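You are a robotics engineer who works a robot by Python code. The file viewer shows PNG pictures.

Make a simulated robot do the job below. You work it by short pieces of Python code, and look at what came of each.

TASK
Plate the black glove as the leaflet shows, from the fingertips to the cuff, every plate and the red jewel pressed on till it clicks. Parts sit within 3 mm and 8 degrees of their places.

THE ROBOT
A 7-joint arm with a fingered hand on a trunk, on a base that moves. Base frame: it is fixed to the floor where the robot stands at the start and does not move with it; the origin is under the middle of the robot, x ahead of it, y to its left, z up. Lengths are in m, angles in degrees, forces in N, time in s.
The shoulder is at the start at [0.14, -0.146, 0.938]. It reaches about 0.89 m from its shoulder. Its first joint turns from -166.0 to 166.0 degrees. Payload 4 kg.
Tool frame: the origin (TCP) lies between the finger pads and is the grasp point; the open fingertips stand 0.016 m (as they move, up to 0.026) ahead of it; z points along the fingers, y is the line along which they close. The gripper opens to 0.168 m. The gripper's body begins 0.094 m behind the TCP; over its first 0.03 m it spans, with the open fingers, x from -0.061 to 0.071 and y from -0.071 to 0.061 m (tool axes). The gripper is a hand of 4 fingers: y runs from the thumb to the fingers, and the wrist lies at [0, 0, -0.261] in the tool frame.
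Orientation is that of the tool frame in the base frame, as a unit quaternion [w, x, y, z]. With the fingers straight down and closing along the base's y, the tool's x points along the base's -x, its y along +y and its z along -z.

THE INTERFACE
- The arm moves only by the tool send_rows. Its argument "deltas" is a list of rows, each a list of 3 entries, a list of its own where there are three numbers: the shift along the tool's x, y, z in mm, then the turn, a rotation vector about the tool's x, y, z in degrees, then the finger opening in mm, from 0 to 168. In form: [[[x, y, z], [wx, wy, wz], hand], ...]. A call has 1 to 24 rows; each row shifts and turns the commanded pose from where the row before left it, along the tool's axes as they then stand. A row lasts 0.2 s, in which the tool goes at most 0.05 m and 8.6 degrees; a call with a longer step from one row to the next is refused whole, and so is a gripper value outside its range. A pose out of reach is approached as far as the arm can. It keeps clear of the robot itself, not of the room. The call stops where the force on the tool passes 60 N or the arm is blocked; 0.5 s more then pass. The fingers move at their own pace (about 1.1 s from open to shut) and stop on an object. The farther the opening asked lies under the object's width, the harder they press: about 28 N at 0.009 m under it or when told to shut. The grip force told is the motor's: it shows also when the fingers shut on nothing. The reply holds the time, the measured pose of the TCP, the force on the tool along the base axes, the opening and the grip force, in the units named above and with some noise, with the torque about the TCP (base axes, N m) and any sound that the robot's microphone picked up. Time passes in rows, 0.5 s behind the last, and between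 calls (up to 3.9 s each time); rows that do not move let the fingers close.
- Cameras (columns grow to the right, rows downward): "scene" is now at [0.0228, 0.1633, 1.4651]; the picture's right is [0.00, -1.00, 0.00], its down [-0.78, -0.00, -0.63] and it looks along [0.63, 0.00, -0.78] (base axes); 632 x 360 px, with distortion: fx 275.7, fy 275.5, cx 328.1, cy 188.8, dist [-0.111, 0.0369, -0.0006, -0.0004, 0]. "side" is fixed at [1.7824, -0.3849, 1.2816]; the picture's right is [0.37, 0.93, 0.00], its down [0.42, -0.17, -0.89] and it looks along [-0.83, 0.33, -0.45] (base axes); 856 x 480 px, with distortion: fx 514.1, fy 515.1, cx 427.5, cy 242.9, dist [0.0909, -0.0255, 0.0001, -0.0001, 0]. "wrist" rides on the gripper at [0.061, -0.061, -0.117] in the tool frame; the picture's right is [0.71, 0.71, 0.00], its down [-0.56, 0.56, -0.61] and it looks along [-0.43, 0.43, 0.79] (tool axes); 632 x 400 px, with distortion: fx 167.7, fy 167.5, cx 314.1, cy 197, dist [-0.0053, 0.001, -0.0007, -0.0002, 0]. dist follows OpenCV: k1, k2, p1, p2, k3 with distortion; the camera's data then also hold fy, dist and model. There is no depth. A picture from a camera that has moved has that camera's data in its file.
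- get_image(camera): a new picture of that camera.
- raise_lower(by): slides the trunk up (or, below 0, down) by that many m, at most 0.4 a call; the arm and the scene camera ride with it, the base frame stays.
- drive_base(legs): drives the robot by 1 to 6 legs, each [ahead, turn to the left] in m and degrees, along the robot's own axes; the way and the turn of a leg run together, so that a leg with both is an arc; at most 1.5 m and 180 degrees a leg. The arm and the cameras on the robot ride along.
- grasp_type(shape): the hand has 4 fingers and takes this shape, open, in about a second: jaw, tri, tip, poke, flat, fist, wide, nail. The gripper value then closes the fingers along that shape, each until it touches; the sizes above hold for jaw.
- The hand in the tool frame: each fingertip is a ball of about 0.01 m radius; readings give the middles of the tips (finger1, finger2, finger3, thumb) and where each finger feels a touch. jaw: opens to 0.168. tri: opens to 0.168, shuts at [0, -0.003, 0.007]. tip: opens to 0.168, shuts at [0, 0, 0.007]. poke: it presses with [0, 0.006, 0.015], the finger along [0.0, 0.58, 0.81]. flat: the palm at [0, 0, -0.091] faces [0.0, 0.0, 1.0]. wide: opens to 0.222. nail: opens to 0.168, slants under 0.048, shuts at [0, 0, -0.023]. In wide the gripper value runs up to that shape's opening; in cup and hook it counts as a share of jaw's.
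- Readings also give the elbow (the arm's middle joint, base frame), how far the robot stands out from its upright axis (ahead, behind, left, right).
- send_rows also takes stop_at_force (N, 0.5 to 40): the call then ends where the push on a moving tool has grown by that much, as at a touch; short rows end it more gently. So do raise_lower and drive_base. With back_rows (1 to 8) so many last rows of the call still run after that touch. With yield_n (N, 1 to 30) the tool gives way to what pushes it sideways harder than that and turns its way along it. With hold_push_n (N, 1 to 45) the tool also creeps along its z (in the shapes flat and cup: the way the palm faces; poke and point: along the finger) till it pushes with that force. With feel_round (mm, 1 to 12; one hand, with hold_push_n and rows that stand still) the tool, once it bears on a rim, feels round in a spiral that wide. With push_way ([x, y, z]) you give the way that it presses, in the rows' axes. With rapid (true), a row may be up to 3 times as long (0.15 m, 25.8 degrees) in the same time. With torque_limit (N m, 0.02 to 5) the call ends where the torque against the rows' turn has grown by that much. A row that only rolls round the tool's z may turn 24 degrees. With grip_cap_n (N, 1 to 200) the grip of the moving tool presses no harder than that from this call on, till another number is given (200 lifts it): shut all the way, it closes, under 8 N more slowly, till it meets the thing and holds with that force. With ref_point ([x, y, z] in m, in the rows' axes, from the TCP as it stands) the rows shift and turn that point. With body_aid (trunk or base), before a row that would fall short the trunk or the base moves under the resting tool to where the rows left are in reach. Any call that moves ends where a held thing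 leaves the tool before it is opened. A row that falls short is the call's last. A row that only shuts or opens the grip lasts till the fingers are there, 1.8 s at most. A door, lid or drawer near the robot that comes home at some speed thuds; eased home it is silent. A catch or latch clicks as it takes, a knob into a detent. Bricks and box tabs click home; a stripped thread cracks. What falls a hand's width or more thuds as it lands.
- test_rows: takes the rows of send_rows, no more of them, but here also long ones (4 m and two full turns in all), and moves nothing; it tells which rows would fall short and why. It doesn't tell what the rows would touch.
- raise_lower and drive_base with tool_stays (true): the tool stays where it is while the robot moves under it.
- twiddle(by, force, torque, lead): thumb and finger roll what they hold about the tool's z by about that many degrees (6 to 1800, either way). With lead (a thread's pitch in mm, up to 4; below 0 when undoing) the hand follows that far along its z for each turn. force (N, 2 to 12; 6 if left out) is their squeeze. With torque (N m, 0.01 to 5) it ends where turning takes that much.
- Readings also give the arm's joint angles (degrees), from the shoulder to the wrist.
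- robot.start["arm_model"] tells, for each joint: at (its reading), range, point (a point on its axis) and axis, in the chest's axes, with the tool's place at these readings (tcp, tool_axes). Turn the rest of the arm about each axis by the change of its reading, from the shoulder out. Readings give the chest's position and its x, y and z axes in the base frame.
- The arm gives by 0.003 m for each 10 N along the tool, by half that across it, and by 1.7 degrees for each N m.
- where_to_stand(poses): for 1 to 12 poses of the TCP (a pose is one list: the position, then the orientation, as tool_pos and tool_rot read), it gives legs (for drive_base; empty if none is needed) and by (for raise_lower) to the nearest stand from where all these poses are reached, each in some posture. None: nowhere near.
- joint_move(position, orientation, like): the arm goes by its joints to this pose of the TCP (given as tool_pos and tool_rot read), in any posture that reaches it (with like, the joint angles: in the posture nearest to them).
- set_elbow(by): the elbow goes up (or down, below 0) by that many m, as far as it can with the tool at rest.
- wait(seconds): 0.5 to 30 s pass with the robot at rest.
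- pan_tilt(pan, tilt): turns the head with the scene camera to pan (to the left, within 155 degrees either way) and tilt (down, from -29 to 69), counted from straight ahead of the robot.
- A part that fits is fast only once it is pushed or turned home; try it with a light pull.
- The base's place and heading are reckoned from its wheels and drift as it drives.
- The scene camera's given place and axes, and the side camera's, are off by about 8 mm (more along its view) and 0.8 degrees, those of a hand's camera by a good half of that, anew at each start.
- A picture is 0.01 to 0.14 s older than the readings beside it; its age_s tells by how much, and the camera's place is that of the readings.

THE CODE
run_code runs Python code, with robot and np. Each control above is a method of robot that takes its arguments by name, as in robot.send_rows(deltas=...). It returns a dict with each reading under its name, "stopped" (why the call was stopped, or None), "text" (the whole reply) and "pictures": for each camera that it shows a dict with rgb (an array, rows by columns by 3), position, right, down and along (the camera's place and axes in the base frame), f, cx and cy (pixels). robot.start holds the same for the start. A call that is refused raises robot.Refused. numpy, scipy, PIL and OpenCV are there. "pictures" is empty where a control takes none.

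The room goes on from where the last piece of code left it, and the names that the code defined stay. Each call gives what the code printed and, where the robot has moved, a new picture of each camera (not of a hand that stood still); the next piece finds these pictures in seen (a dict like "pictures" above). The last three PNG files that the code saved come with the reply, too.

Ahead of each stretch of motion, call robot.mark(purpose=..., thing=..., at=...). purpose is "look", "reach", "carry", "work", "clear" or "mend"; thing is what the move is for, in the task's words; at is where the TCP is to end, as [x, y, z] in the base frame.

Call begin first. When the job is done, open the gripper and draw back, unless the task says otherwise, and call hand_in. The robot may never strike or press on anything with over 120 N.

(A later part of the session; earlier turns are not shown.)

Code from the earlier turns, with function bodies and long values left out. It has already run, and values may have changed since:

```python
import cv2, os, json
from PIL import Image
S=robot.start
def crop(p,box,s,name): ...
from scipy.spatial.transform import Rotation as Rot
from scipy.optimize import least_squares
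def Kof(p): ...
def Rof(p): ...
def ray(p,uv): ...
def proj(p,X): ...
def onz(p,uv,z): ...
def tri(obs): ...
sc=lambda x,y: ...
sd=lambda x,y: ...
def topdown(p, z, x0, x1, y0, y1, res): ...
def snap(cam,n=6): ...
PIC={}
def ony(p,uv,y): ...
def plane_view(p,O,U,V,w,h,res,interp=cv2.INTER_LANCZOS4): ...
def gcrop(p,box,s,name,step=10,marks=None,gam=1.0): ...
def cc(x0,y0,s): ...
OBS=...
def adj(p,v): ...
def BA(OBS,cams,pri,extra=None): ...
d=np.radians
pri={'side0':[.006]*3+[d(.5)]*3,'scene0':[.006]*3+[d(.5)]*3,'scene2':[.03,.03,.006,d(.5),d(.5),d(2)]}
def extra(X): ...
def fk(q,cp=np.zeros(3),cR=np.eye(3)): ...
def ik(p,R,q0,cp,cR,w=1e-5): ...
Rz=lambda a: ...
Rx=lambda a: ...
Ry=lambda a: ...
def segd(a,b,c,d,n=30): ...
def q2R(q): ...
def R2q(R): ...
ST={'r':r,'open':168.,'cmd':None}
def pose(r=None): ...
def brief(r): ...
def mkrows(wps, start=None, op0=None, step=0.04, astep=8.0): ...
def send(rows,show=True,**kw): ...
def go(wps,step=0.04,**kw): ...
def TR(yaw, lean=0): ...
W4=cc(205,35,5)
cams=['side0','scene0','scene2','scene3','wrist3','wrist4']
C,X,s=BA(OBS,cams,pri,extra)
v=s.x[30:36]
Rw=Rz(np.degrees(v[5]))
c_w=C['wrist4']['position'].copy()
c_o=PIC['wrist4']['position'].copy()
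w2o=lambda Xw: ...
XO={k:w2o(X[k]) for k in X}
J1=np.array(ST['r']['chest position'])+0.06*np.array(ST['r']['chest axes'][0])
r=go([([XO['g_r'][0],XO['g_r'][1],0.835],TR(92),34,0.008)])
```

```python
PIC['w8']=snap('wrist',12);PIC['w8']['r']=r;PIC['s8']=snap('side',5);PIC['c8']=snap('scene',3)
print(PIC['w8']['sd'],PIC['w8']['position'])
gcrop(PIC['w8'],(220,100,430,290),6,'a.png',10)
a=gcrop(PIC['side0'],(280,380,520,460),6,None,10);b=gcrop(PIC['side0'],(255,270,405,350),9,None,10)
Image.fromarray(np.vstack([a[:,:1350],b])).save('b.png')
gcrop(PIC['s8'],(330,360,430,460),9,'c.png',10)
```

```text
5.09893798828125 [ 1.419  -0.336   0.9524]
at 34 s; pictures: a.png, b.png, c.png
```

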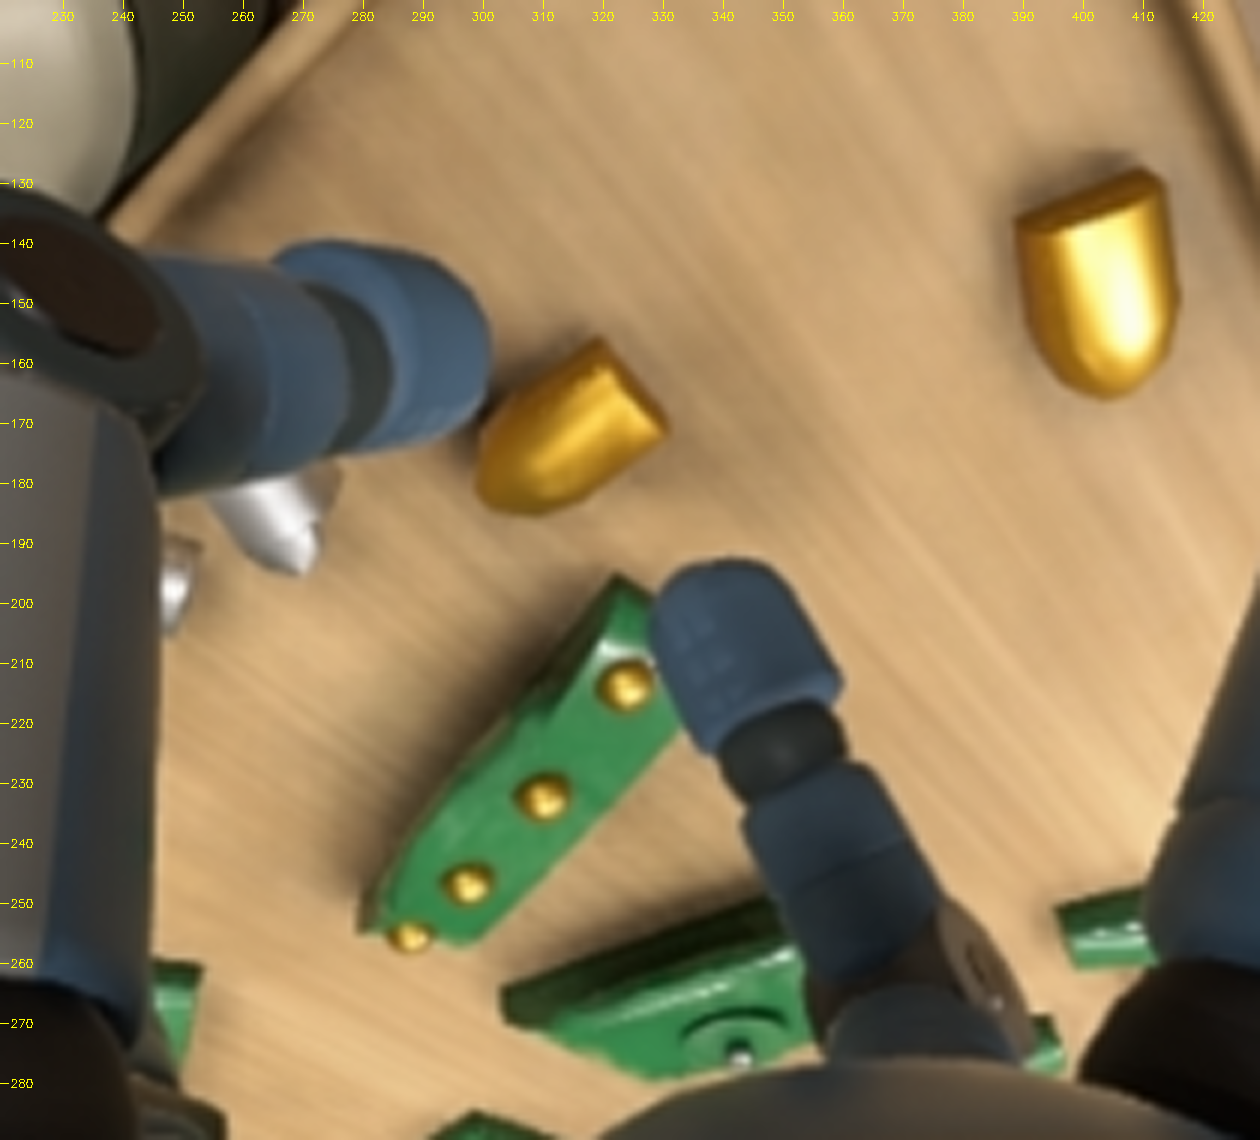

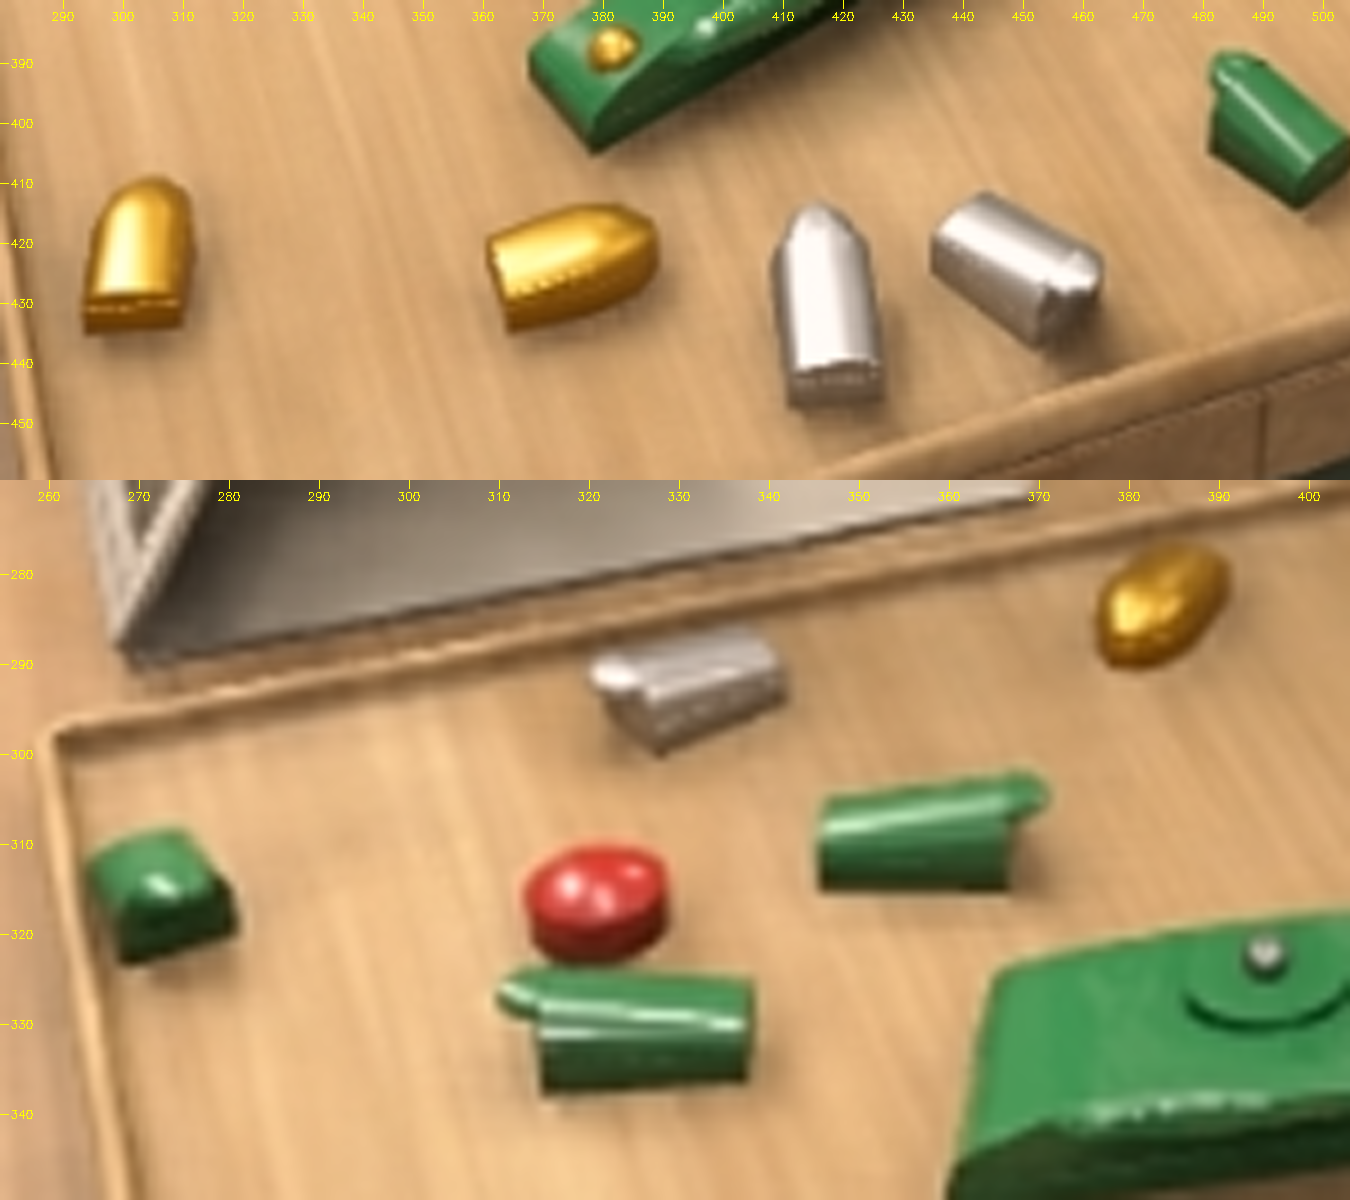

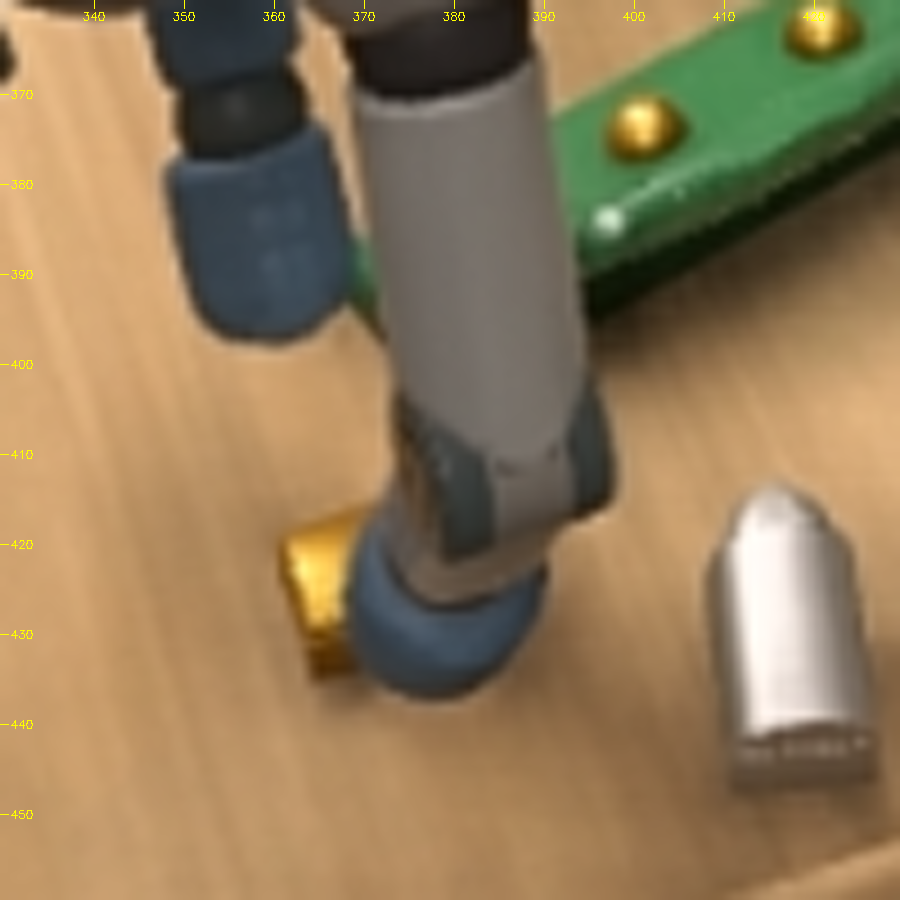

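```python
PIC['wrist0']['r']={k:v for k,v in S.items() if k!='pictures'}
PIC['wrist4']['r']={'tool_pos':[1.354,-0.3048,1.1453],'tool_rot':[0.0,-0.689,0.725,-0.001],'joint angles':[61.4,-26.9,-7.3,97.2,-2.1,90.1,-122.4],'chest position':[1.0271,-0.6673,1.1048],'chest axes':[[0.053,0.9986,0.0],[-0.9986,0.053,0.0001],[0.0001,0.0,1.0]]}
for k in ('wrist0','wrist4','w5','w6','w7','w8'):
    p=PIC[k];rr=p['r'];t,R=pose(rr)
    tf,Rf,_,_=fk(np.array(rr['joint angles']),np.array(rr['chest position']),np.array(rr['chest axes']).T)
    print(k,((p['position']-t)@R*1000).round(1),((p['position']-tf)@Rf*1000).round(1),(R.T@Rof(p)).T.ravel().round(4),((tf-t)*1000).round(1))
for i in range(4):
    q=robot.get_image(camera='wrist')['pictures']['wrist'];print(q['position'],q['along'],q['age_s'])
print(robot.test_rows(deltas=[[[0,0,0],[0,0,0],34]]))
```

```text
wrist0 [  58.7  -60.9 -116.5] [  60.9  -60.8 -116.7] [ 0.7066  0.7076  0.0002 -0.5581  0.5574 -0.6147 -0.435   0.4342  0.7888] [ 2.2 -0.1 -0.3]
wrist4 [  61.3  -61.1 -116.7] [  60.6  -61.3 -117. ] [ 0.7054  0.7088 -0.0005 -0.5592  0.5561 -0.6148 -0.4355  0.434   0.7886] [-0.4 -0.4 -0.1]
w5 [  62.2  -61.9 -115.3] [  61.   -62.3 -116.5] [ 0.7079  0.7063 -0.004  -0.5588  0.5566 -0.6148 -0.432   0.4375  0.7887] [-0.6 -1.3 -1.2]
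w6 [  61.9  -62.5 -115.8] [  60.7  -62.6 -115.8] [ 0.7065  0.7077  0.0012 -0.5577  0.5578 -0.6148 -0.4357  0.4337  0.7887] [ 0. -1.  0.]
w7 [  61.9  -62.3 -115.7] [  60.8  -62.5 -115.9] [ 0.7063  0.7079  0.0015 -0.5577  0.5578 -0.6146 -0.4359  0.4333  0.7888] [-0.1 -0.9 -0.2]
w8 [  62.1  -61.9 -118.2] [  61.2  -62.6 -118.7] [ 0.7045  0.7097  0.0009 -0.5597  0.5563 -0.6142 -0.4364  0.4322  0.7891] [-0.9 -0.9 -0.3]
[ 1.419  -0.336   0.9524] [-0.4468  0.4193 -0.7904] 0.031
[ 1.419  -0.336   0.9524] [-0.4468  0.4193 -0.7904] 0.031
[ 1.419  -0.336   0.9524] [-0.4468  0.4193 -0.7904] 0.031
[ 1.419  -0.336   0.9524] [-0.4468  0.4193 -0.7904] 0.031
{'stopped': None, 'text': 'every row is in reach\nfingertips at the last pose, as now bent (base frame): [[1.359, -0.402, 0.846], [1.325, -0.279, 0.827], [1.351, -0.154, 0.847], [1.384, -0.277, 0.827]]', 'every row is in reach': '', 'fingertips at the last pose, as now bent (base frame)': [[1.359, -0.402, 0.846], [1.325, -0.279, 0.827], [1.351, -0.154, 0.847], [1.384, -0.277, 0.827]], 'pictures': {}}
at 34 s; pictures: scene, wrist, side
```

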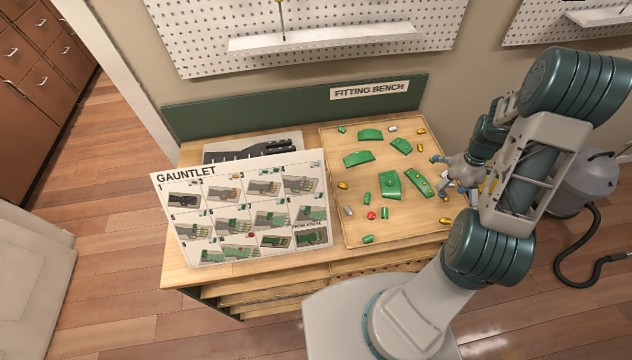

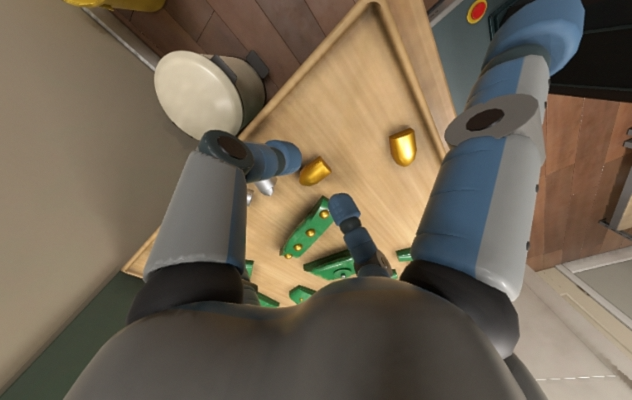

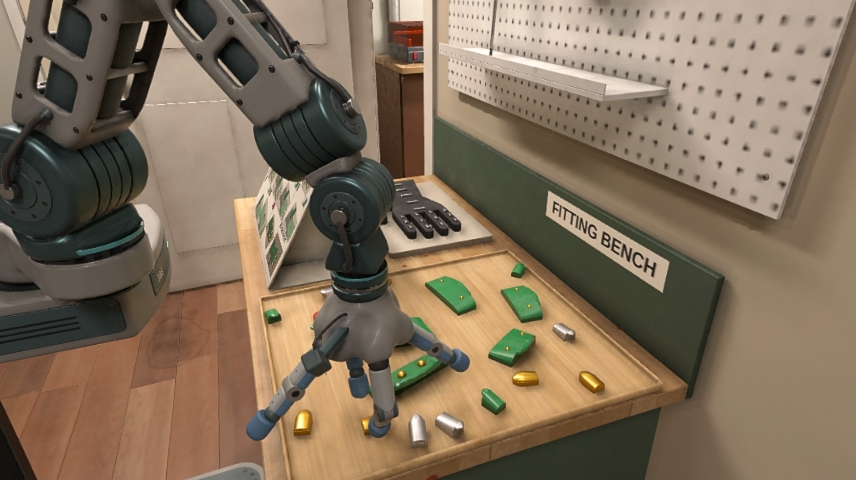

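```python
M_t=np.array([0.061,-0.061,-0.117]);M_R=np.array([[0.7071,0.7071,0],[-0.5577,0.5577,-0.6147],[-0.43466,0.43466,0.7888]]).T
u_,s_,vt_=np.linalg.svd(M_R);M_R=u_@vt_
def toolof(p):
    R=Rof(p)@M_R.T;return p['position']-R@M_t,R
CAL=np.zeros(6)
def wc(p,cal=None):
    cal=CAL if cal is None else cal
    t,R=toolof(p);q=dict(p);Rc=R@Rot.from_rotvec(cal[3:6]).as_matrix()@M_R
    q['position']=t+R@(M_t+cal[:3]);q['right'],q['down'],q['along']=Rc.T;return q
def now():
    return toolof(robot.get_image(camera='wrist')['pictures']['wrist'])
def ballmarks(p,tips,rad=0.0105):
    t,R=toolof(p);c=wc(p);out=[]
    for f in tips:
        Xc=t+R@np.array(f);v=Xc-c['position'];v/=np.linalg.norm(v);a=np.cross(v,[0,0,1.]);a/=np.linalg.norm(a);b=np.cross(v,a)
        out+=list(proj(c,[Xc]+[Xc+rad*(np.cos(h)*a+np.sin(h)*b) for h in np.linspace(0,6.28,13)[:-1]]))
    return out
gcrop(PIC['w8'],(240,120,380,260),7,'a.png',10,marks=ballmarks(PIC['w8'],[[0,.027,.0072],[0,-.027,.0072]]))
gcrop(PIC['w6'],(240,140,380,280),7,'b.png',10,marks=ballmarks(PIC['w6'],[[0,.0233,-.0243],[0,-.0236,-.0241]]))
gcrop(PIC['wrist0'],(140,40,500,290),4,'c.png',20,marks=ballmarks(PIC['wrist0'],[[.093,0,.007],[0,.093,.007],[-.093,0,.007],[0,-.093,.007]]))
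```

```text
at 34 s; pictures: a.png, b.png, c.png
```

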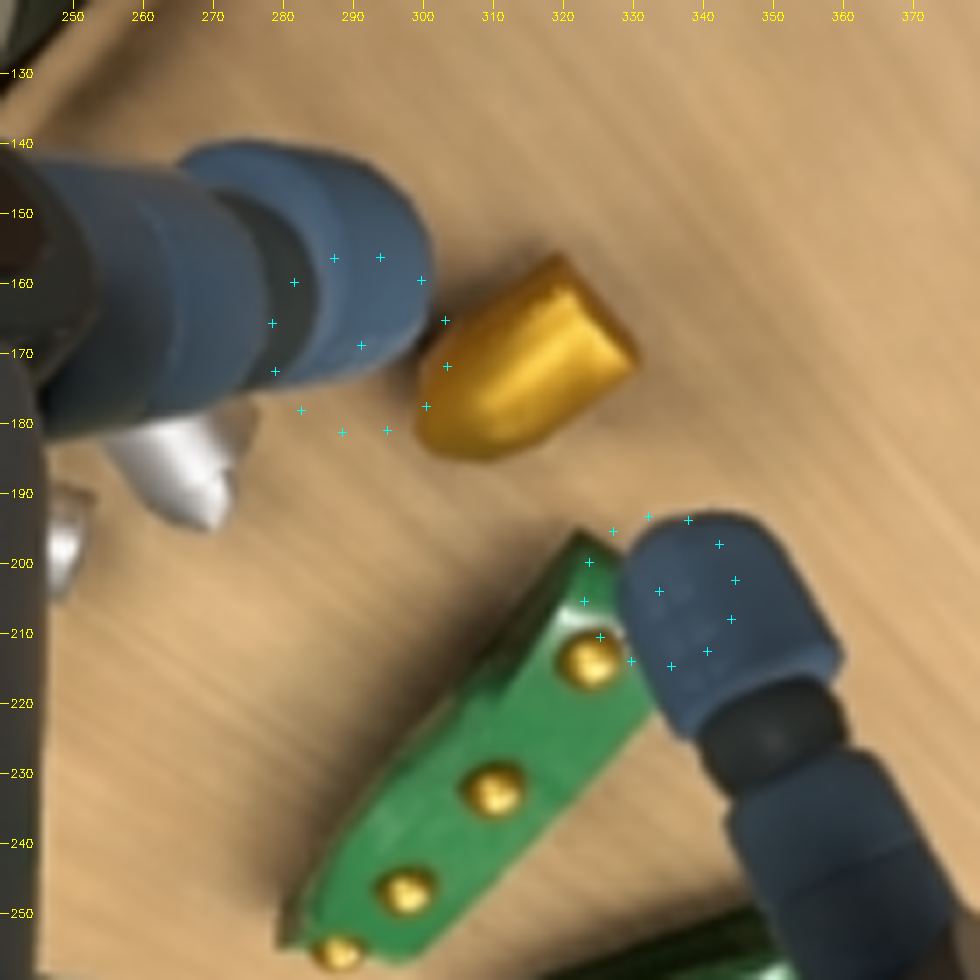

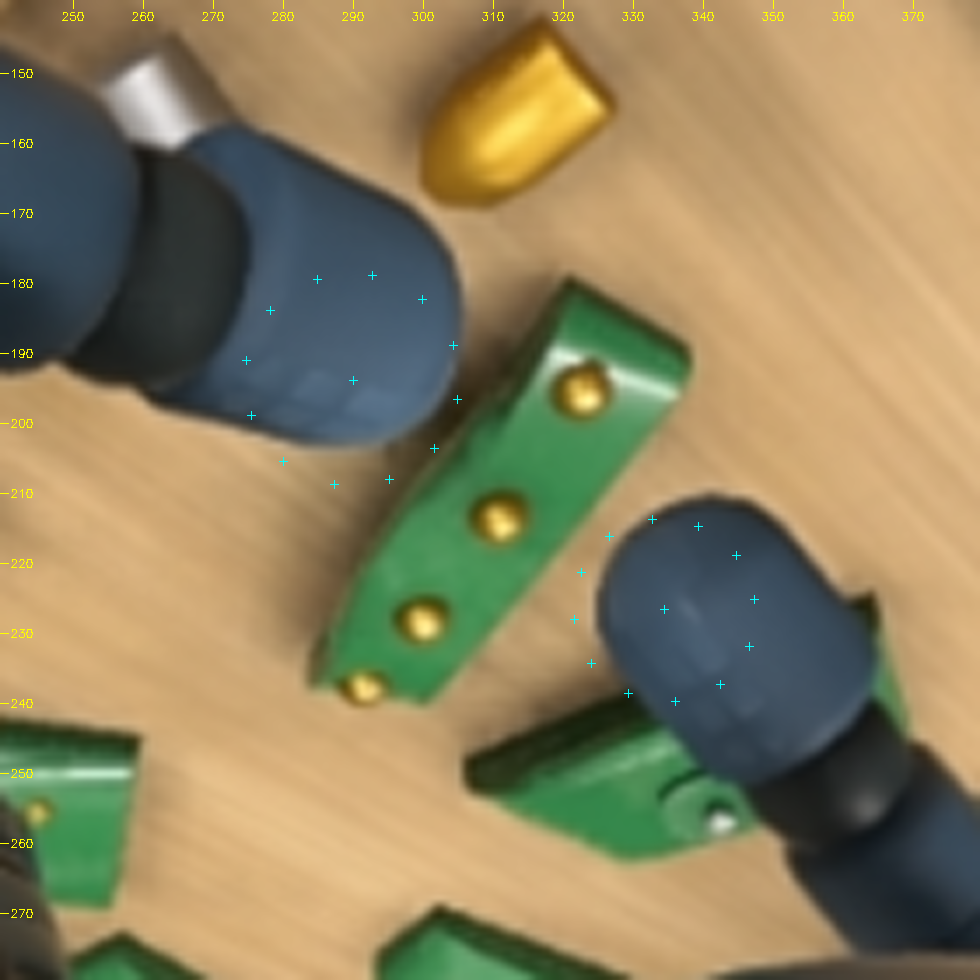

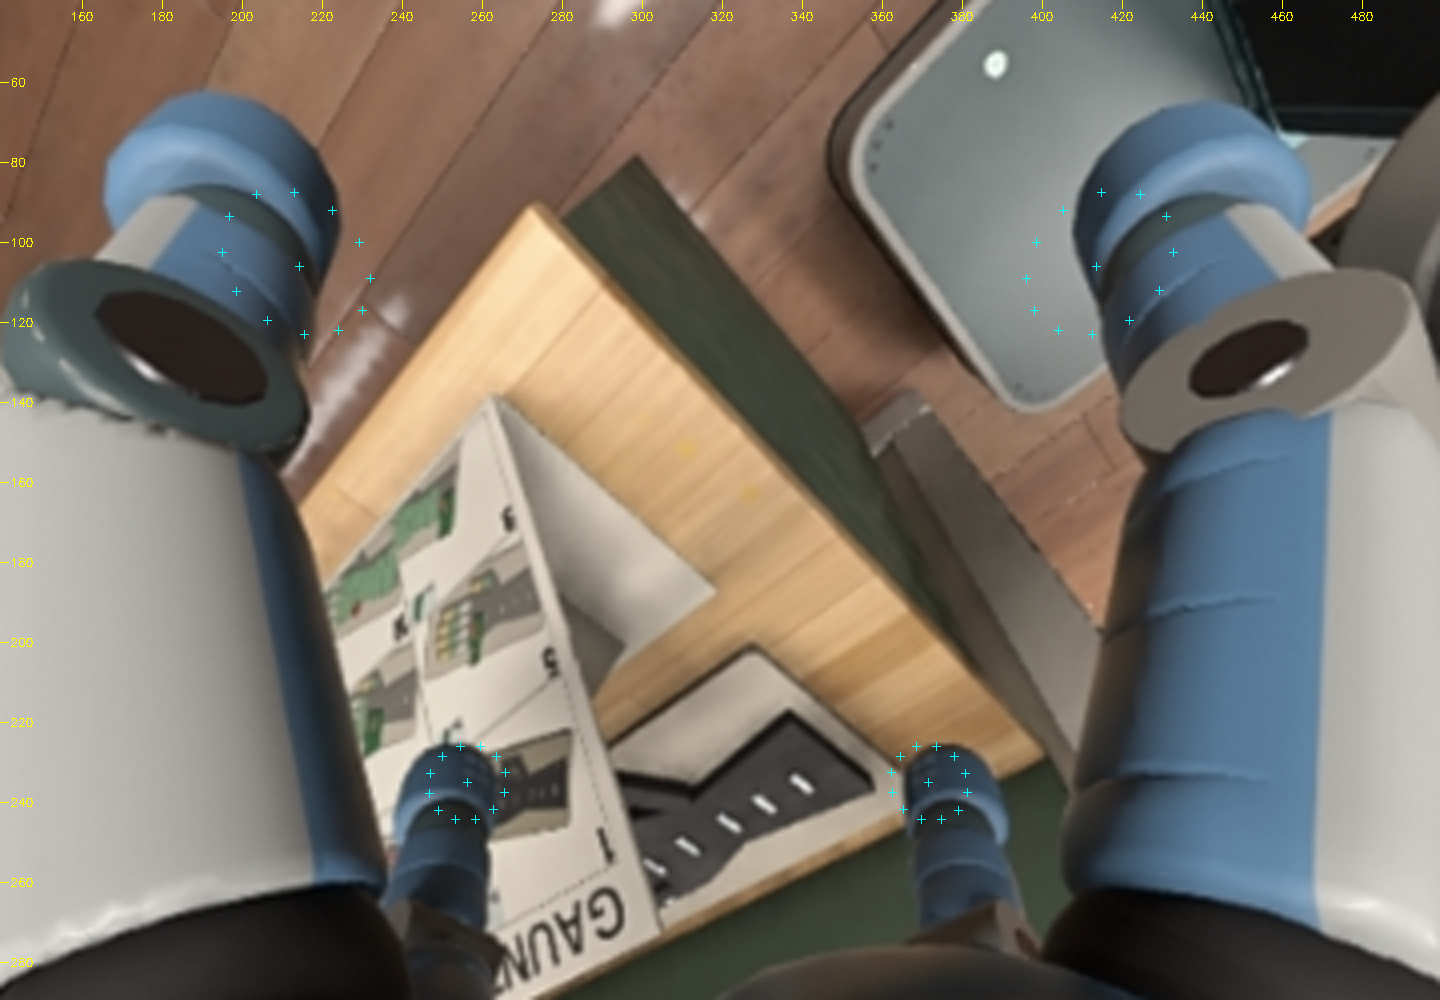

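```python
ANG=np.linspace(0,2*np.pi,120,endpoint=False);NK=np.c_[np.cos(ANG),np.sin(ANG)]
def sdist(uvm,pts):
    h=(uvm@NK.T).max(0);return (np.array(pts)@NK.T-h).max(1)
def cap_pts(tip,radial,ang,rr,e,a,b):
    ax=np.sin(np.radians(ang))*np.array(radial)+np.cos(np.radians(ang))*np.array([0,0,1.]);u=np.cross(np.array(radial),[0,0,1.]);v=np.cross(ax,u)
    prof=[(rr-e+e*np.cos(t),a-e+e*np.sin(t)) for t in np.linspace(0,np.pi/2,7)]+[(rr,-b+0.002),(rr-0.0006,-b+0.0006),(rr-0.002,-b)]
    th=np.linspace(0,2*np.pi,40,endpoint=False);cs=np.cos(th)[:,None]*u+np.sin(th)[:,None]*v
    return np.vstack([np.array(tip)+ax*z+cs*q for q,z in prof])
a8=cc(240,120,7);a6=cc(240,140,7);a0=cc(140,40,4)
L=lambda f,l:np.array([f(*x) for x in l])
TIPOBS=[('w8',[0,-.027,.0072],[0,-1,0],0,L(a8,[(180,163),(210,147),(250,140),(300,145),(350,156),(390,180),(420,220),(432,265),(425,310),(400,345),(360,373),(310,386)])),
('w8',[0,.027,.0072],[0,1,0],0,L(a8,[(622,560),(650,527),(690,513),(735,511),(768,525),(790,555),(820,610),(844,657),(618,595),(628,640),(660,700),(690,738)])),
('w6',[0,-.0235,-.0242],[0,-1,0],1,L(a6,[(240,125),(300,153),(380,190),(425,220),(452,260),(462,310),(455,360),(428,410),(390,438),(340,449),(280,440),(200,420),(150,403)])),
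('w6',[0,.0235,-.0242],[0,1,0],1,L(a6,[(597,610),(607,560),(640,522),(690,497),(740,497),(780,520),(830,580),(868,630),(610,660),(650,712),(710,770)])),
('wrist0',[0,-.093,.0068],[0,-1,0],2,L(a0,[(104,185),(115,145),(150,110),(205,90),(260,102),(310,140),(335,185),(340,225),(328,270),(112,222)])),
('wrist0',[.093,0,.0068],[1,0,0],2,L(a0,[(1074,230),(1085,180),(1125,132),(1170,106),(1210,100),(1260,116),(1297,152),(1312,190),(1305,222),(1085,270)])),
('wrist0',[-.093,0,.0068],[-1,0,0],2,L(a0,[(395,815),(408,780),(430,752),(460,742),(487,753),(498,780),(495,810)])),
('wrist0',[0,.093,.0068],[0,1,0],2,L(a0,[(906,790),(912,760),(940,742),(970,752),(992,778),(1005,810),(1008,830),(908,820)]))]
b8=cc(220,100,6)
WOBS={k:{'wrist4':OBS[k]['wrist4']} for k in('k1','k2','k3','k4','stud')}
for k,v in {'k4':(624,687),'k3':(543,798),'k2':(468,884),'k1':(410,936),'stud':(739,1056)}.items(): WOBS[k]['w8']=b8(*v)
for k,v in {'k4':(582,390),'k3':(499,517),'k2':(423,619),'k1':(364,688),'stud':(721,820)}.items(): WOBS[k]['w6']=a6(*v)
def tipres(cal,g):
    res=[]
    for k,tip,rad,ai,pts in TIPOBS:
        t,R=toolof(PIC[k]);c=wc(PIC[k],cal)
        res.append(sdist(proj(c,cap_pts(tip,rad,g[4+ai],*g[:4])@R.T+t),pts))
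    return np.concatenate(res)
wn=list(WOBS)
def f(x):
    cal=x[:6];g=x[6:13]*np.r_[1,1,1,1,1000,1000,1000];Xs=x[13:].reshape(-1,3)
    res=[tipres(cal,g)/0.5,cal/np.array([.005]*3+[d(.4)]*3)]
    for k,Xk in zip(wn,Xs):
        for c,uv in WOBS[k].items(): res.append((proj(wc(PIC[c],cal),Xk)[0]-uv)/0.4)
    return np.concatenate(res)
x0=np.r_[np.zeros(6),.011,.007,.01,.014,-.03,-.065,.015,np.array([XO[k] for k in wn]).ravel()]
s=least_squares(f,x0,x_scale=0.001,diff_step=None)
sd_=np.sqrt(np.diag(np.linalg.inv(s.jac.T@s.jac)))
print(s.cost,s.x[:3]*1000,np.degrees(s.x[3:6]),s.x[6:13]*1000,sd_[:13]*1000);print(s.x[13:].reshape(-1,3))
print(tipres(s.x[:6],s.x[6:13]*np.r_[1,1,1,1,1000,1000,1000]).round(1))
CAL=s.x[:6].copy();CAPG=s.x[6:13]*np.r_[1,1,1,1,1000,1000,1000]
```

```text
229.69127205864493 [-9.1525  6.5504  8.0083] [-0.2095 -0.017  -0.3611] [ 11.6782  21.4595   3.695    6.149  -45.664  -71.6529  16.2845] [0.2128 0.2469 0.2053 1.9063 1.6551 0.8608 0.0566 0.0848 0.1335 0.5624 0.9092 1.1007 0.4984]
[[ 1.2766 -0.1486  0.8016]
 [ 1.2855 -0.1789  0.8055]
 [ 1.2963 -0.2129  0.8068]
 [ 1.3055 -0.2436  0.8025]
 [ 1.1845 -0.1793  0.8083]]
[ 0.7 -0.6 -1.6 -0.3  0.8  0.5 -0.8 -2.4 -3.1 -3.4 -1.7 -0.6 -1.   0.4 -0.7 -0.9  0.7  0.3 -0.4  3.3 -1.9 -1.  -0.5  1.7 -1.9 -1.1  0.5  1.9  1.1  0.8  1.3
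  1.3  0.3 -0.1 -0.5  0.3  0.6  0.3  2.7  3.1  2.1  1.2  1.5  0.1 -0.6  0.6  0.  -0.4  0.3  0.   0.6  0.  -0.1  0.1  0.6  0.1  0.2  0.6  0.1  0.  -1.  -0.4
 -0.3  0.3 -0.7  0.4  0.3 -0.  -0.3 -1.  -1.3 -0.6  0.1  0.2 -0.2 -0.6 -0.3 -0.3 -1.1 -0.9 -0.3 -0.1 -0.4]
at 34 s; pictures: none, as the robot has not moved
```

```python
def cap_pts(tip,radial,ang,rr,e,a,b,off,fl):
    ax=np.sin(np.radians(ang))*np.array(radial)+np.cos(np.radians(ang))*np.array([0,0,1.]);u=np.cross(np.array(radial),[0,0,1.]);v=np.cross(u,ax);v*=-1 if v@np.array(radial)<0 else 1
    prof=[(rr-e+e*np.cos(t),a-e+e*np.sin(t)) for t in np.linspace(0,np.pi/2,7)]+[(rr,-b+0.002),(rr-0.0006,-b+0.0006),(rr-0.002,-b)]
    th=np.linspace(0,2*np.pi,40,endpoint=False);cs=np.cos(th)[:,None]*u+(1+fl*100)*np.sin(th)[:,None]*v
    return np.vstack([np.array(tip)+ax*z+cs*q+off*v for q,z in prof])
def tipres(cal,g):
    res=[]
    for k,tip,rad,ai,pts in TIPOBS:
        t,R=toolof(PIC[k]);c=wc(PIC[k],cal)
        res.append(sdist(proj(c,cap_pts(tip,rad,g[6+ai]*1000,*g[:6])@R.T+t),pts))
    return np.concatenate(res)
def f(x):
    cal=x[:6];g=x[6:15];Xs=x[15:].reshape(-1,3)
    res=[tipres(cal,g)/0.5,cal/np.array([.005]*3+[d(.4)]*3)]
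    for k,Xk in zip(wn,Xs):
        for c,uv in WOBS[k].items(): res.append((proj(wc(PIC[c],cal),Xk)[0]-uv)/0.4)
    return np.concatenate(res)
for init in ([.011,.007,.01,.014,0,0,-.03,-.065,.015],[.012,.007,.005,.018,0.002,0,-.04,-.07,.01]):
    x0=np.r_[np.zeros(6),init,np.array([XO[k] for k in wn]).ravel()]
    lb=np.full(len(x0),-np.inf);ub=-lb;lb=lb.copy();lb[7]=0.003;ub[7]=0.0105
    s=least_squares(f,x0,x_scale=0.001,bounds=(lb,ub))
    sd_=np.sqrt(np.diag(np.linalg.pinv(s.jac.T@s.jac)))
    print(s.cost,s.x[:3]*1000,np.degrees(s.x[3:6]),s.x[6:15]*1000,sd_[:15]*1000);print(s.x[15:].reshape(-1,3))
    print(tipres(s.x[:6],s.x[6:15]).round(1))
CAL=s.x[:6].copy();CAPG=s.x[6:15].copy()
```

```text
126.41104722951516 [-7.5827  4.7424  5.6878] [-0.1806  0.0376 -0.359 ] [ 11.669    8.977    7.5209  19.6135   2.7329   0.3788 -39.6145 -61.298   18.1569] [0.3251 0.3029 0.2824 1.9068 1.7439 0.8604 0.1124 0.6863 0.3497 0.2913 0.2645 0.1216 0.9134 1.062  0.4812]
[[ 1.2788 -0.1507  0.8041]
 [ 1.2877 -0.181   0.808 ]
 [ 1.2985 -0.2149  0.8094]
 [ 1.3077 -0.2455  0.8051]
 [ 1.1867 -0.1811  0.8106]]
[ 0.1 -0.4 -0.6  0.4  0.9  0.  -0.9 -1.7 -2.2 -2.7 -1.7 -0.1 -1.6 -1.5 -2.  -1.1  0.4  0.6  0.   1.3 -1.8 -0.6 -0.3  0.4 -0.3 -0.4 -0.1  0.2  0.7  0.9  1.1
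  1.6  1.3  0.9  0.7  0.3 -0.3  0.4  0.8  1.   0.5  0.2  0.3  0.3  0.2  0.9  0.8 -0.7 -0.1  0.8  0.7 -0.3  0.4  0.8  0.4  0.1 -0.3 -0.2  0.3  0.4  0.2 -0.1
 -0.6  0.   0.  -0.5 -0.8 -0.1  0.2 -0.7 -0.2  0.8  1.   0.4 -0.2 -0.3  0.4  1.1 -0.2 -0.7  0.1 -0.3 -0.1]
126.41703896175369 [-7.5811  4.7596  5.7651] [-0.1857  0.0256 -0.3596] [ 11.6779   8.968    7.5057  19.5949   2.6844   0.3463 -40.1171 -61.703   18.0938] [0.3251 0.3017 0.2993 1.917  1.7535 0.8583 0.1109 0.6924 0.3486 0.2864 0.2744 0.1222 1.0358 1.0236 0.483 ]
[[ 1.2787 -0.1506  0.804 ]
 [ 1.2876 -0.1809  0.8079]
 [ 1.2985 -0.2148  0.8093]
 [ 1.3076 -0.2454  0.805 ]
 [ 1.1866 -0.1811  0.8105]]
[ 0.1 -0.5 -0.7  0.3  0.9  0.  -1.  -1.7 -2.2 -2.7 -1.7 -0.1 -1.6 -1.5 -2.  -1.1  0.4  0.6 -0.   1.4 -1.8 -0.6 -0.2  0.4 -0.3 -0.5 -0.1  0.2  0.6  0.9  1.1
  1.6  1.3  0.8  0.7  0.3 -0.2  0.4  0.8  1.   0.5  0.2  0.3  0.3  0.2  0.8  0.8 -0.7 -0.1  0.9  0.7 -0.2  0.4  0.8  0.4  0.1 -0.3 -0.2  0.3  0.4  0.1 -0.1
 -0.6  0.1  0.  -0.5 -0.8 -0.   0.2 -0.7 -0.3  0.7  1.   0.4 -0.2 -0.3  0.4  1.1 -0.2 -0.7  0.1 -0.3 -0.1]
at 34 s; pictures: none, as the robot has not moved
```

```python
TIPOBS[0][1][1]=-0.0295;TIPOBS[1][1][1]=0.0295
s=least_squares(f,s.x,x_scale=0.001,bounds=(lb,ub))
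print(s.cost,s.x[:3]*1000,np.degrees(s.x[3:6]),s.x[6:15]*1000);print(s.x[15:].reshape(-1,3))
print(tipres(s.x[:6],s.x[6:15]).round(1))
CAL=s.x[:6].copy();CAPG=s.x[6:15].copy()
# joint adjustment: wrist views fix the frame, side and scene views are free
for k in WOBS:
    for c,uv in WOBS[k].items(): OBS[k][c]=uv
for c in ('wrist4','w6','w8'):
    PIC[c+'c']=wc(PIC[c])
O2={k:{(c+'c' if c in('wrist4','w6','w8') else c):uv for c,uv in v.items()} for k,v in OBS.items()}
for c in ('side0','scene0','scene2','scene3','wrist3'):
    q=dict(C[c]);q['position']=w2o(C[c]['position']);q['right'],q['down'],q['along']=(Rw.T@Rof(C[c])).T;PIC[c+'o']=q
O2={k:{(c+'o' if c[-1]!='c' else c):uv for c,uv in v.items()} for k,v in O2.items()}
cams2=['side0o','scene0o','scene2o','scene3o','wrist3o','wrist4c','w6c','w8c']
pri2={c:([.02]*3+[d(1)]*3 if c[-1]=='o' else [.0003]*3+[d(.1)]*3) for c in cams2}
C2,X2,s2=BA(O2,cams2,pri2,extra)
print(s2.cost);print(s2.x[:48].reshape(8,6)*[1000,1000,1000,57.3,57.3,57.3])
for k in X2: print(k,X2[k],end=' | ')
SIDE=C2['side0o']
def sidecam(p):
    q=dict(SIDE);q['rgb']=p['rgb'];return q
```

```text
29.90460617742375 [-7.3441  4.5153  6.0485] [-0.248  -0.0448 -0.3645] [ 11.7788   9.1141   8.2021  18.0866   2.5382   0.3203 -31.2042 -63.7617  16.7605]
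[[ 1.2783 -0.15    0.8035]
 [ 1.2872 -0.1803  0.8073]
 [ 1.298  -0.2143  0.8086]
 [ 1.3071 -0.245   0.8041]
 [ 1.1861 -0.1807  0.8103]]
[-0.2 -0.4  0.1  0.2  0.  -0.2 -0.1 -0.  -0.1 -0.6 -0.1  0.  -0.   0.1 -0.5 -0.2  0.3  0.3  0.1  0.6 -0.6 -0.1 -0.6 -0.1  0.2 -0.3  0.2  0.1  0.1  0.   0.1
  0.4  0.2 -0.1  0.   0.2  0.  -0.3  0.   0.1 -0.2 -0.1  0.3  0.4  0.1  0.4  0.6 -0.3  0.2  0.2  0.6 -0.2  0.2  0.6  0.1 -0.2 -0.3  0.4  0.   0.2 -0.  -0.2
 -0.6  0.2 -0.6 -0.2 -0.1 -0.1  0.1 -0.7 -0.5  0.4  0.6  0.2 -0.2 -0.4  0.1  0.8 -0.4 -0.8 -0.  -0.1 -0.1]
26.510706188442164
[[-7.0849  9.4858 -5.8829  0.0005  0.0376  0.2855]
 [ 2.4793 -3.0234 -4.8348  0.0069  0.0859  0.265 ]
 [ 2.4096  5.2529 -5.9621 -0.0304  0.065   0.3085]
 [ 2.0126  7.5399 -5.9731 -0.0756  0.0743  0.3119]
 [-2.6105  6.8728 -7.196   0.1315  0.2129  0.3251]
 [ 0.0339  0.025   0.0128  0.0471 -0.0111 -0.0305]
 [-0.1121  0.0414  0.1105  0.0423  0.066   0.0152]
 [ 0.074  -0.0735 -0.1183 -0.046  -0.0555 -0.0011]]
shelfL_low [0.7735 0.0811 1.1494] | shelfL_top [0.7736 0.0803 1.1693] | shelfR_top [1.3073 0.0554 1.1696] | shelfR_low [1.3086 0.0543 1.15  ] | shelfR_wall [1.3117 0.1516 1.156 ] | pegL [0.5993 0.1864 1.0492] | pegR [1.4926 0.1439 1.0493] | s1 [1.0704 0.1706 0.9347] | s2 [1.0713 0.17   0.8844] | s3 [1.3694 0.1562 0.9349] | s4 [1.3706 0.1548 0.8867] | benchBL [0.4824 0.1991 0.7795] | benchBR [1.4429 0.1515 0.7794] | boardBR [0.9484 0.1289 0.7956] | boardBL [0.578  0.1489 0.7957] | boardFR [ 0.9398 -0.1028  0.7956] | boardFL [ 0.5697 -0.0823  0.7951] | leafTR [ 0.9655 -0.1956  1.0437] | leafTL [ 0.5493 -0.1734  1.0434] | leafBR [ 0.9571 -0.3438  0.7849] | benchFL [ 0.4559 -0.3589  0.78  ] | benchFR [ 1.4149 -0.4067  0.7786] | jewel [ 1.0948 -0.2786  0.792 ] | stud [ 1.187  -0.1814  0.8106] | k1 [ 1.278  -0.1494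  0.8032] | k2 [ 1.2869 -0.1801  0.807 ] | k3 [ 1.2971 -0.2134  0.8073] | k4 [ 1.3064 -0.2446  0.8028] | g_far [1.3971 0.0252 0.7919] | g_mid [ 1.3569 -0.0535  0.7919] | g_r [ 1.3509 -0.2697  0.7916] | g_fr [ 1.3124 -0.3501  0.7918] | g_l [ 1.037  -0.1496  0.792 ] | s_far [1.2925 0.0592 0.7946] | s_l [ 1.0301 -0.2456  0.7933] | s_r1 [ 1.3913 -0.1862  0.7949] | s_r2 [ 1.3861 -0.2267  0.7943] | m_far [1.0991 0.0991 0.7949] | m_r [ 1.3795 -0.1179  0.7935] | m_a [ 1.1008 -0.2175  0.7932] | m_b [ 1.1375 -0.2816  0.7931] | m_near [ 1.0609 -0.3507  0.7927] | l1 [0.8846 0.0706 0.8195] | l3 [0.826  0.0722 0.8199] | r1 [0.8937 0.033  0.8206] | r3 [0.8248 0.0385 0.8202] | bar1 [0.7927 0.0229 0.8192] | bar5 [0.6228 0.0312 0.8199] | th1 [ 0.7846 -0.0666  0.819 ] | th2 [ 0.7547 -0.0651  0.82  ] |
at 34 s; pictures: none, as the robot has not moved
```

```python
def feat(rgb,kind):
    f=cv2.GaussianBlur(rgb.astype(np.float32),(0,0),0.5);R_,G_,B_=f[...,0],f[...,1],f[...,2];mx=f.max(2)+8
    if kind=='gold': return ((R_-B_)/mx-0.58)/0.15
    if kind=='green': return ((G_-np.maximum(R_,B_*1.0))/mx-0.04)/0.15
    if kind=='silver': return (0.27-(R_-B_)/mx)/0.12
    if kind=='red': return ((R_-G_)/mx-0.45)/0.2
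def contour(p,kind,uv,rad,up=4,close=True):
    x0,y0=max(0,int(uv[0]-rad)),max(0,int(uv[1]-rad));F=feat(p['rgb'][y0:int(uv[1]+rad),x0:int(uv[0]+rad)],kind)
    F=cv2.resize(F,None,fx=up,fy=up,interpolation=cv2.INTER_CUBIC);m=(F>0).astype(np.uint8)
    if close: m=cv2.morphologyEx(m,cv2.MORPH_CLOSE,np.ones((9,9),np.uint8))
    cs,_=cv2.findContours(m,cv2.RETR_EXTERNAL,cv2.CHAIN_APPROX_NONE)
    c0=((uv[0]-x0+.5)*up,(uv[1]-y0+.5)*up)
    cs=[c for c in cs if cv2.contourArea(c)>100]
    c=max(cs,key=lambda c:cv2.pointPolygonTest(c,c0,True))[:,0].astype(float)
    return (c[::4]+0.5)/up-0.5+[x0,y0]
TH=np.linspace(0,np.pi,15)
def sect(x,w,h,hs,z0=0):
    return np.vstack([[[x,w,z0],[x,-w,z0]],np.c_[np.full(15,x),w*np.cos(TH),hs+(h-hs)*np.sin(TH)]])
def gold_model(g):
    L_,x1,w0,w1,h0,h1,hs,hn,pw=g
    S_=[sect(0,w0,h0,hs),sect(x1,w1,h1,hs)]
    for t in np.linspace(0.15,1,8):
        t=np.sin(t*np.pi/2);k=max(1e-4,1-t**(pw*1000))**0.5
        S_.append(sect(x1+(L_-x1)*t,w1*k,hn+(h1-hn)*k,min(hs,hn)+(hs-min(hs,hn))*k))
    return [np.vstack(S_)-[L_/2,0,0]]
def place(pcs,t,R): return [q@R.T+t for q in pcs]
def sres(c,pcs,pts): return np.min([sdist(proj(c,q),pts) for q in pcs],0)
def outline(c,pcs):
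    out=[]
    uvs=[proj(c,q) for q in pcs]
    for i,uv in enumerate(uvs):
        h=uv[cv2.convexHull(uv.astype(np.float32),returnPoints=False)[:,0]]
        out.append(h)
    return out
def draw(p,c,pcs_list,box,s,name=None,pts=None,gam=1.0):
    im=gcrop(p,box,s,None,10,gam=gam)
    for pcs in pcs_list:
        for h in outline(c,pcs): cv2.polylines(im,[np.round((h-box[:2]+.5)*s*8).astype(np.int32)],True,(0,255,255),1,cv2.LINE_AA,3)
    if pts is not None:
        for q in pts: cv2.circle(im,tuple(np.round((q-box[:2]+.5)*s).astype(int).tolist()),1,(255,0,255),-1)
    if name: Image.fromarray(im).save(name)
    return im
CAMS={'w8':wc(PIC['w8']),'w7':wc(PIC['w7']),'w5':wc(PIC['w5']),'side':sidecam(PIC['side0']),'w4':wc(PIC['wrist4'])}
gl={'g_r':(95,['w8','w7','w5','side']),'g_fr':(168,['w8','w7','w5','side']),'g_mid':(-100,['w5','side']),'g_far':(175,['w4','side']),'g_l':(-40,['w4','side'])}
GO={k:{c:contour(CAMS[c],'gold',proj(CAMS[c],X2[k])[0],30) for c in v[1]} for k,v in gl.items()}
def f(x):
    g=x[:9];z=x[9];res=[]
    for i,k in enumerate(gl):
        pcs=place(gold_model(g),np.r_[x[10+3*i:12+3*i],z],Rz(x[12+3*i]*1000))
        for c,pts in GO[k].items(): res.append(sres(CAMS[c],pcs,pts))
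    return np.concatenate(res)
x0=np.r_[.031,.017,.008,.009,.008,.011,.005,.004,.002,.786,np.concatenate([[*X2[k][:2],gl[k][0]/1000] for k in gl])]
s=least_squares(f,x0,x_scale=0.001,loss='soft_l1',f_scale=0.5)
print(s.x[:10]*1000,np.std(s.fun));print(s.x[10:].reshape(-1,3)*[1,1,1000])
GG=s.x[:9].copy();ZT=s.x[9];PP={k:s.x[10+3*i:13+3*i]*[1,1,1000] for i,k in enumerate(gl)}
ims=[]
for k,c in [('g_r','w8'),('g_fr','w8'),('g_r','side'),('g_fr','side'),('g_mid','side'),('g_far','side'),('g_l','side'),('g_mid','w5')]:
    u=proj(CAMS[c],X2[k])[0].astype(int)
    ims.append(draw(CAMS[c],CAMS[c],[place(gold_model(GG),np.r_[PP[k][:2],ZT],Rz(PP[k][2]))],(u[0]-24,u[1]-24,u[0]+24,u[1]+24),8,pts=GO[k][c]))
Image.fromarray(np.vstack([np.hstack(ims[:4]),np.hstack(ims[4:])])).save('a.png')
```

```text
[ 33.0216  16.6454   9.074    9.8723  10.6849  13.3698   9.0967   8.4056   2.2034 784.8081] 1.0248636724203166
[[   1.3499   -0.2672   86.0726]
 [   1.3095   -0.349   161.2444]
 [   1.3555   -0.053  -103.9587]
 [   1.3944    0.0257  185.744 ]
 [   1.0361   -0.1506  -42.9398]]
at 34 s; pictures: a.png
```

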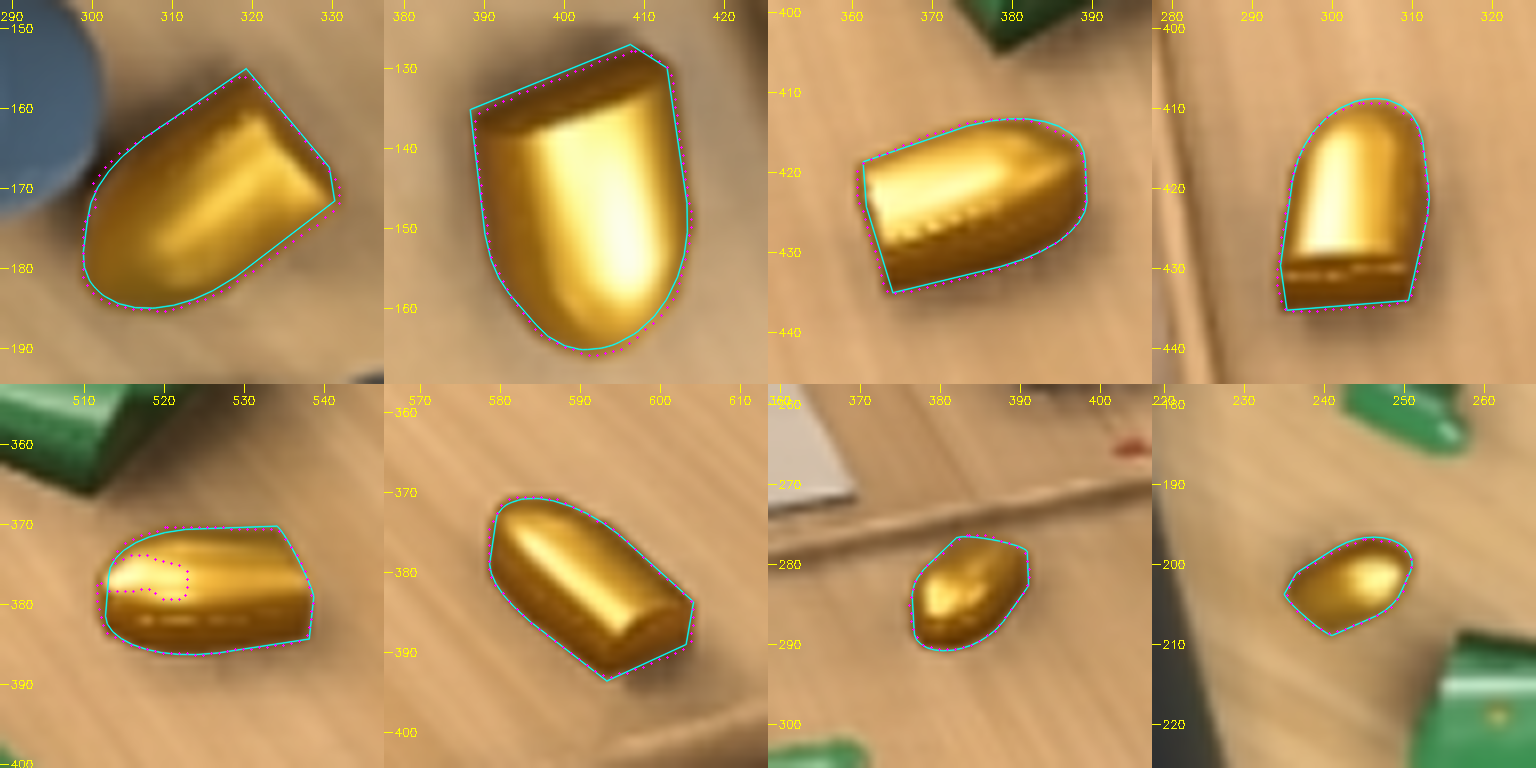

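```python
def go(wps,step=0.04,start=None,**kw):
    rows,end=mkrows(wps,start=start or now(),step=step);r=send(rows,**kw);ST['cmd']=end
    p,R=now();ST['p'],ST['R']=p,R
    print('  cam-pose',p,'err mm',((p-end[0])*1000).round(1),'deg',np.degrees(Rot.from_matrix(R@end[1].T).as_rotvec()).round(2),'rows',len(rows))
    return r
g=PP['g_r']
robot.mark(purpose='reach',thing='the first gold fingertip plate',at=[g[0],g[1],0.804])
r=go([([g[0],g[1],0.815],TR(g[2]),32,0.01),([g[0],g[1],0.797],TR(g[2]),32,0.002)],stop_at_force=2.5)
print(r['fingertips'],r['text'])
PIC['w9']=snap('wrist',10);PIC['w9']['r']=r;PIC['s9']=snap('side',3)
draw(PIC['w9'],wc(PIC['w9']),[place(gold_model(GG),np.r_[g[:2],ZT],Rz(g[2]))],(260,130,380,240),8,'a.png')
gcrop(PIC['s9'],(330,380,430,460),9,'b.png',10)
```

```text
t 36.8 p [ 1.3499 -0.2678  0.8039] yaw 86.1 z [ 0.  0. -1.] F [0.2, 0.2, 1.2] T [0.02, 0.01, -0.01] w 0.0322 g 0.1 q [58.8, -28.4, 30.5, 125.9, -0.1, 23.5, -119.5] chest z 1.1048 ['touch: [-, [0.0012, 0.0241, 0.0176], -, -]', "joints allow a turn about the tool's z of: [310.0, -60.0]", "stopped in row 11: the force on the tool changed by as much as was asked; the commanded pose now lies on the row's line, as far along as the tool got"]
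  cam-pose [ 1.3494 -0.2682  0.8042] err mm [-0.5 -1.   7.2] deg [ 0.07  0.12 -0.  ] rows 12
[[0.1245, 0.0, -0.0128], [-0.0004, 0.0255, 0.0072], [-0.1243, 0.0004, -0.0125], [0.0009, -0.0262, 0.006]] time_s: 36.8
tool_pos: [1.3499, -0.2678, 0.8039]
tool_rot: [0.0, -0.683, 0.731, 0.0]
contact_force: [0.2, 0.2, 1.2]
ft_torque: [0.02, 0.01, -0.01]
grip_width: 0.0322
gripper_force: 0.1
shape: tip
fingertips: [[0.1245, 0.0, -0.0128], [-0.0004, 0.0255, 0.0072], [-0.1243, 0.0004, -0.0125], [0.0009, -0.0262, 0.006]]
touch: [-, [0.0012, 0.0241, 0.0176], -, -]
joint angles: [58.8, -28.4, 30.5, 125.9, -0.1, 23.5, -119.5]
elbow: [1.2654, -0.3917, 1.3121]
joints allow a turn about the tool's z of: [310.0, -60.0]
trunk travel left (down, up): [-0.589, 0.001]
robot x, y, heading: [1.0276, -0.6693, 87.0]
stands out: [0.553, 0.258, 0.267, 0.382]
chest position: [1.027, -0.6674, 1.1048]
chest axes: [[0.0532, 0.9986, 0.0], [-0.9986, 0.0532, 0.0], [0.0, 0.0, 1.0]]
head pan, tilt: [-10.0, 56.1]
stopped in row 11: the force on the tool changed by as much as was asked; the commanded pose now lies on the row's line, as far along as the tool got
at 37 s; pictures: scene, wrist, side, a.png, b.png
```

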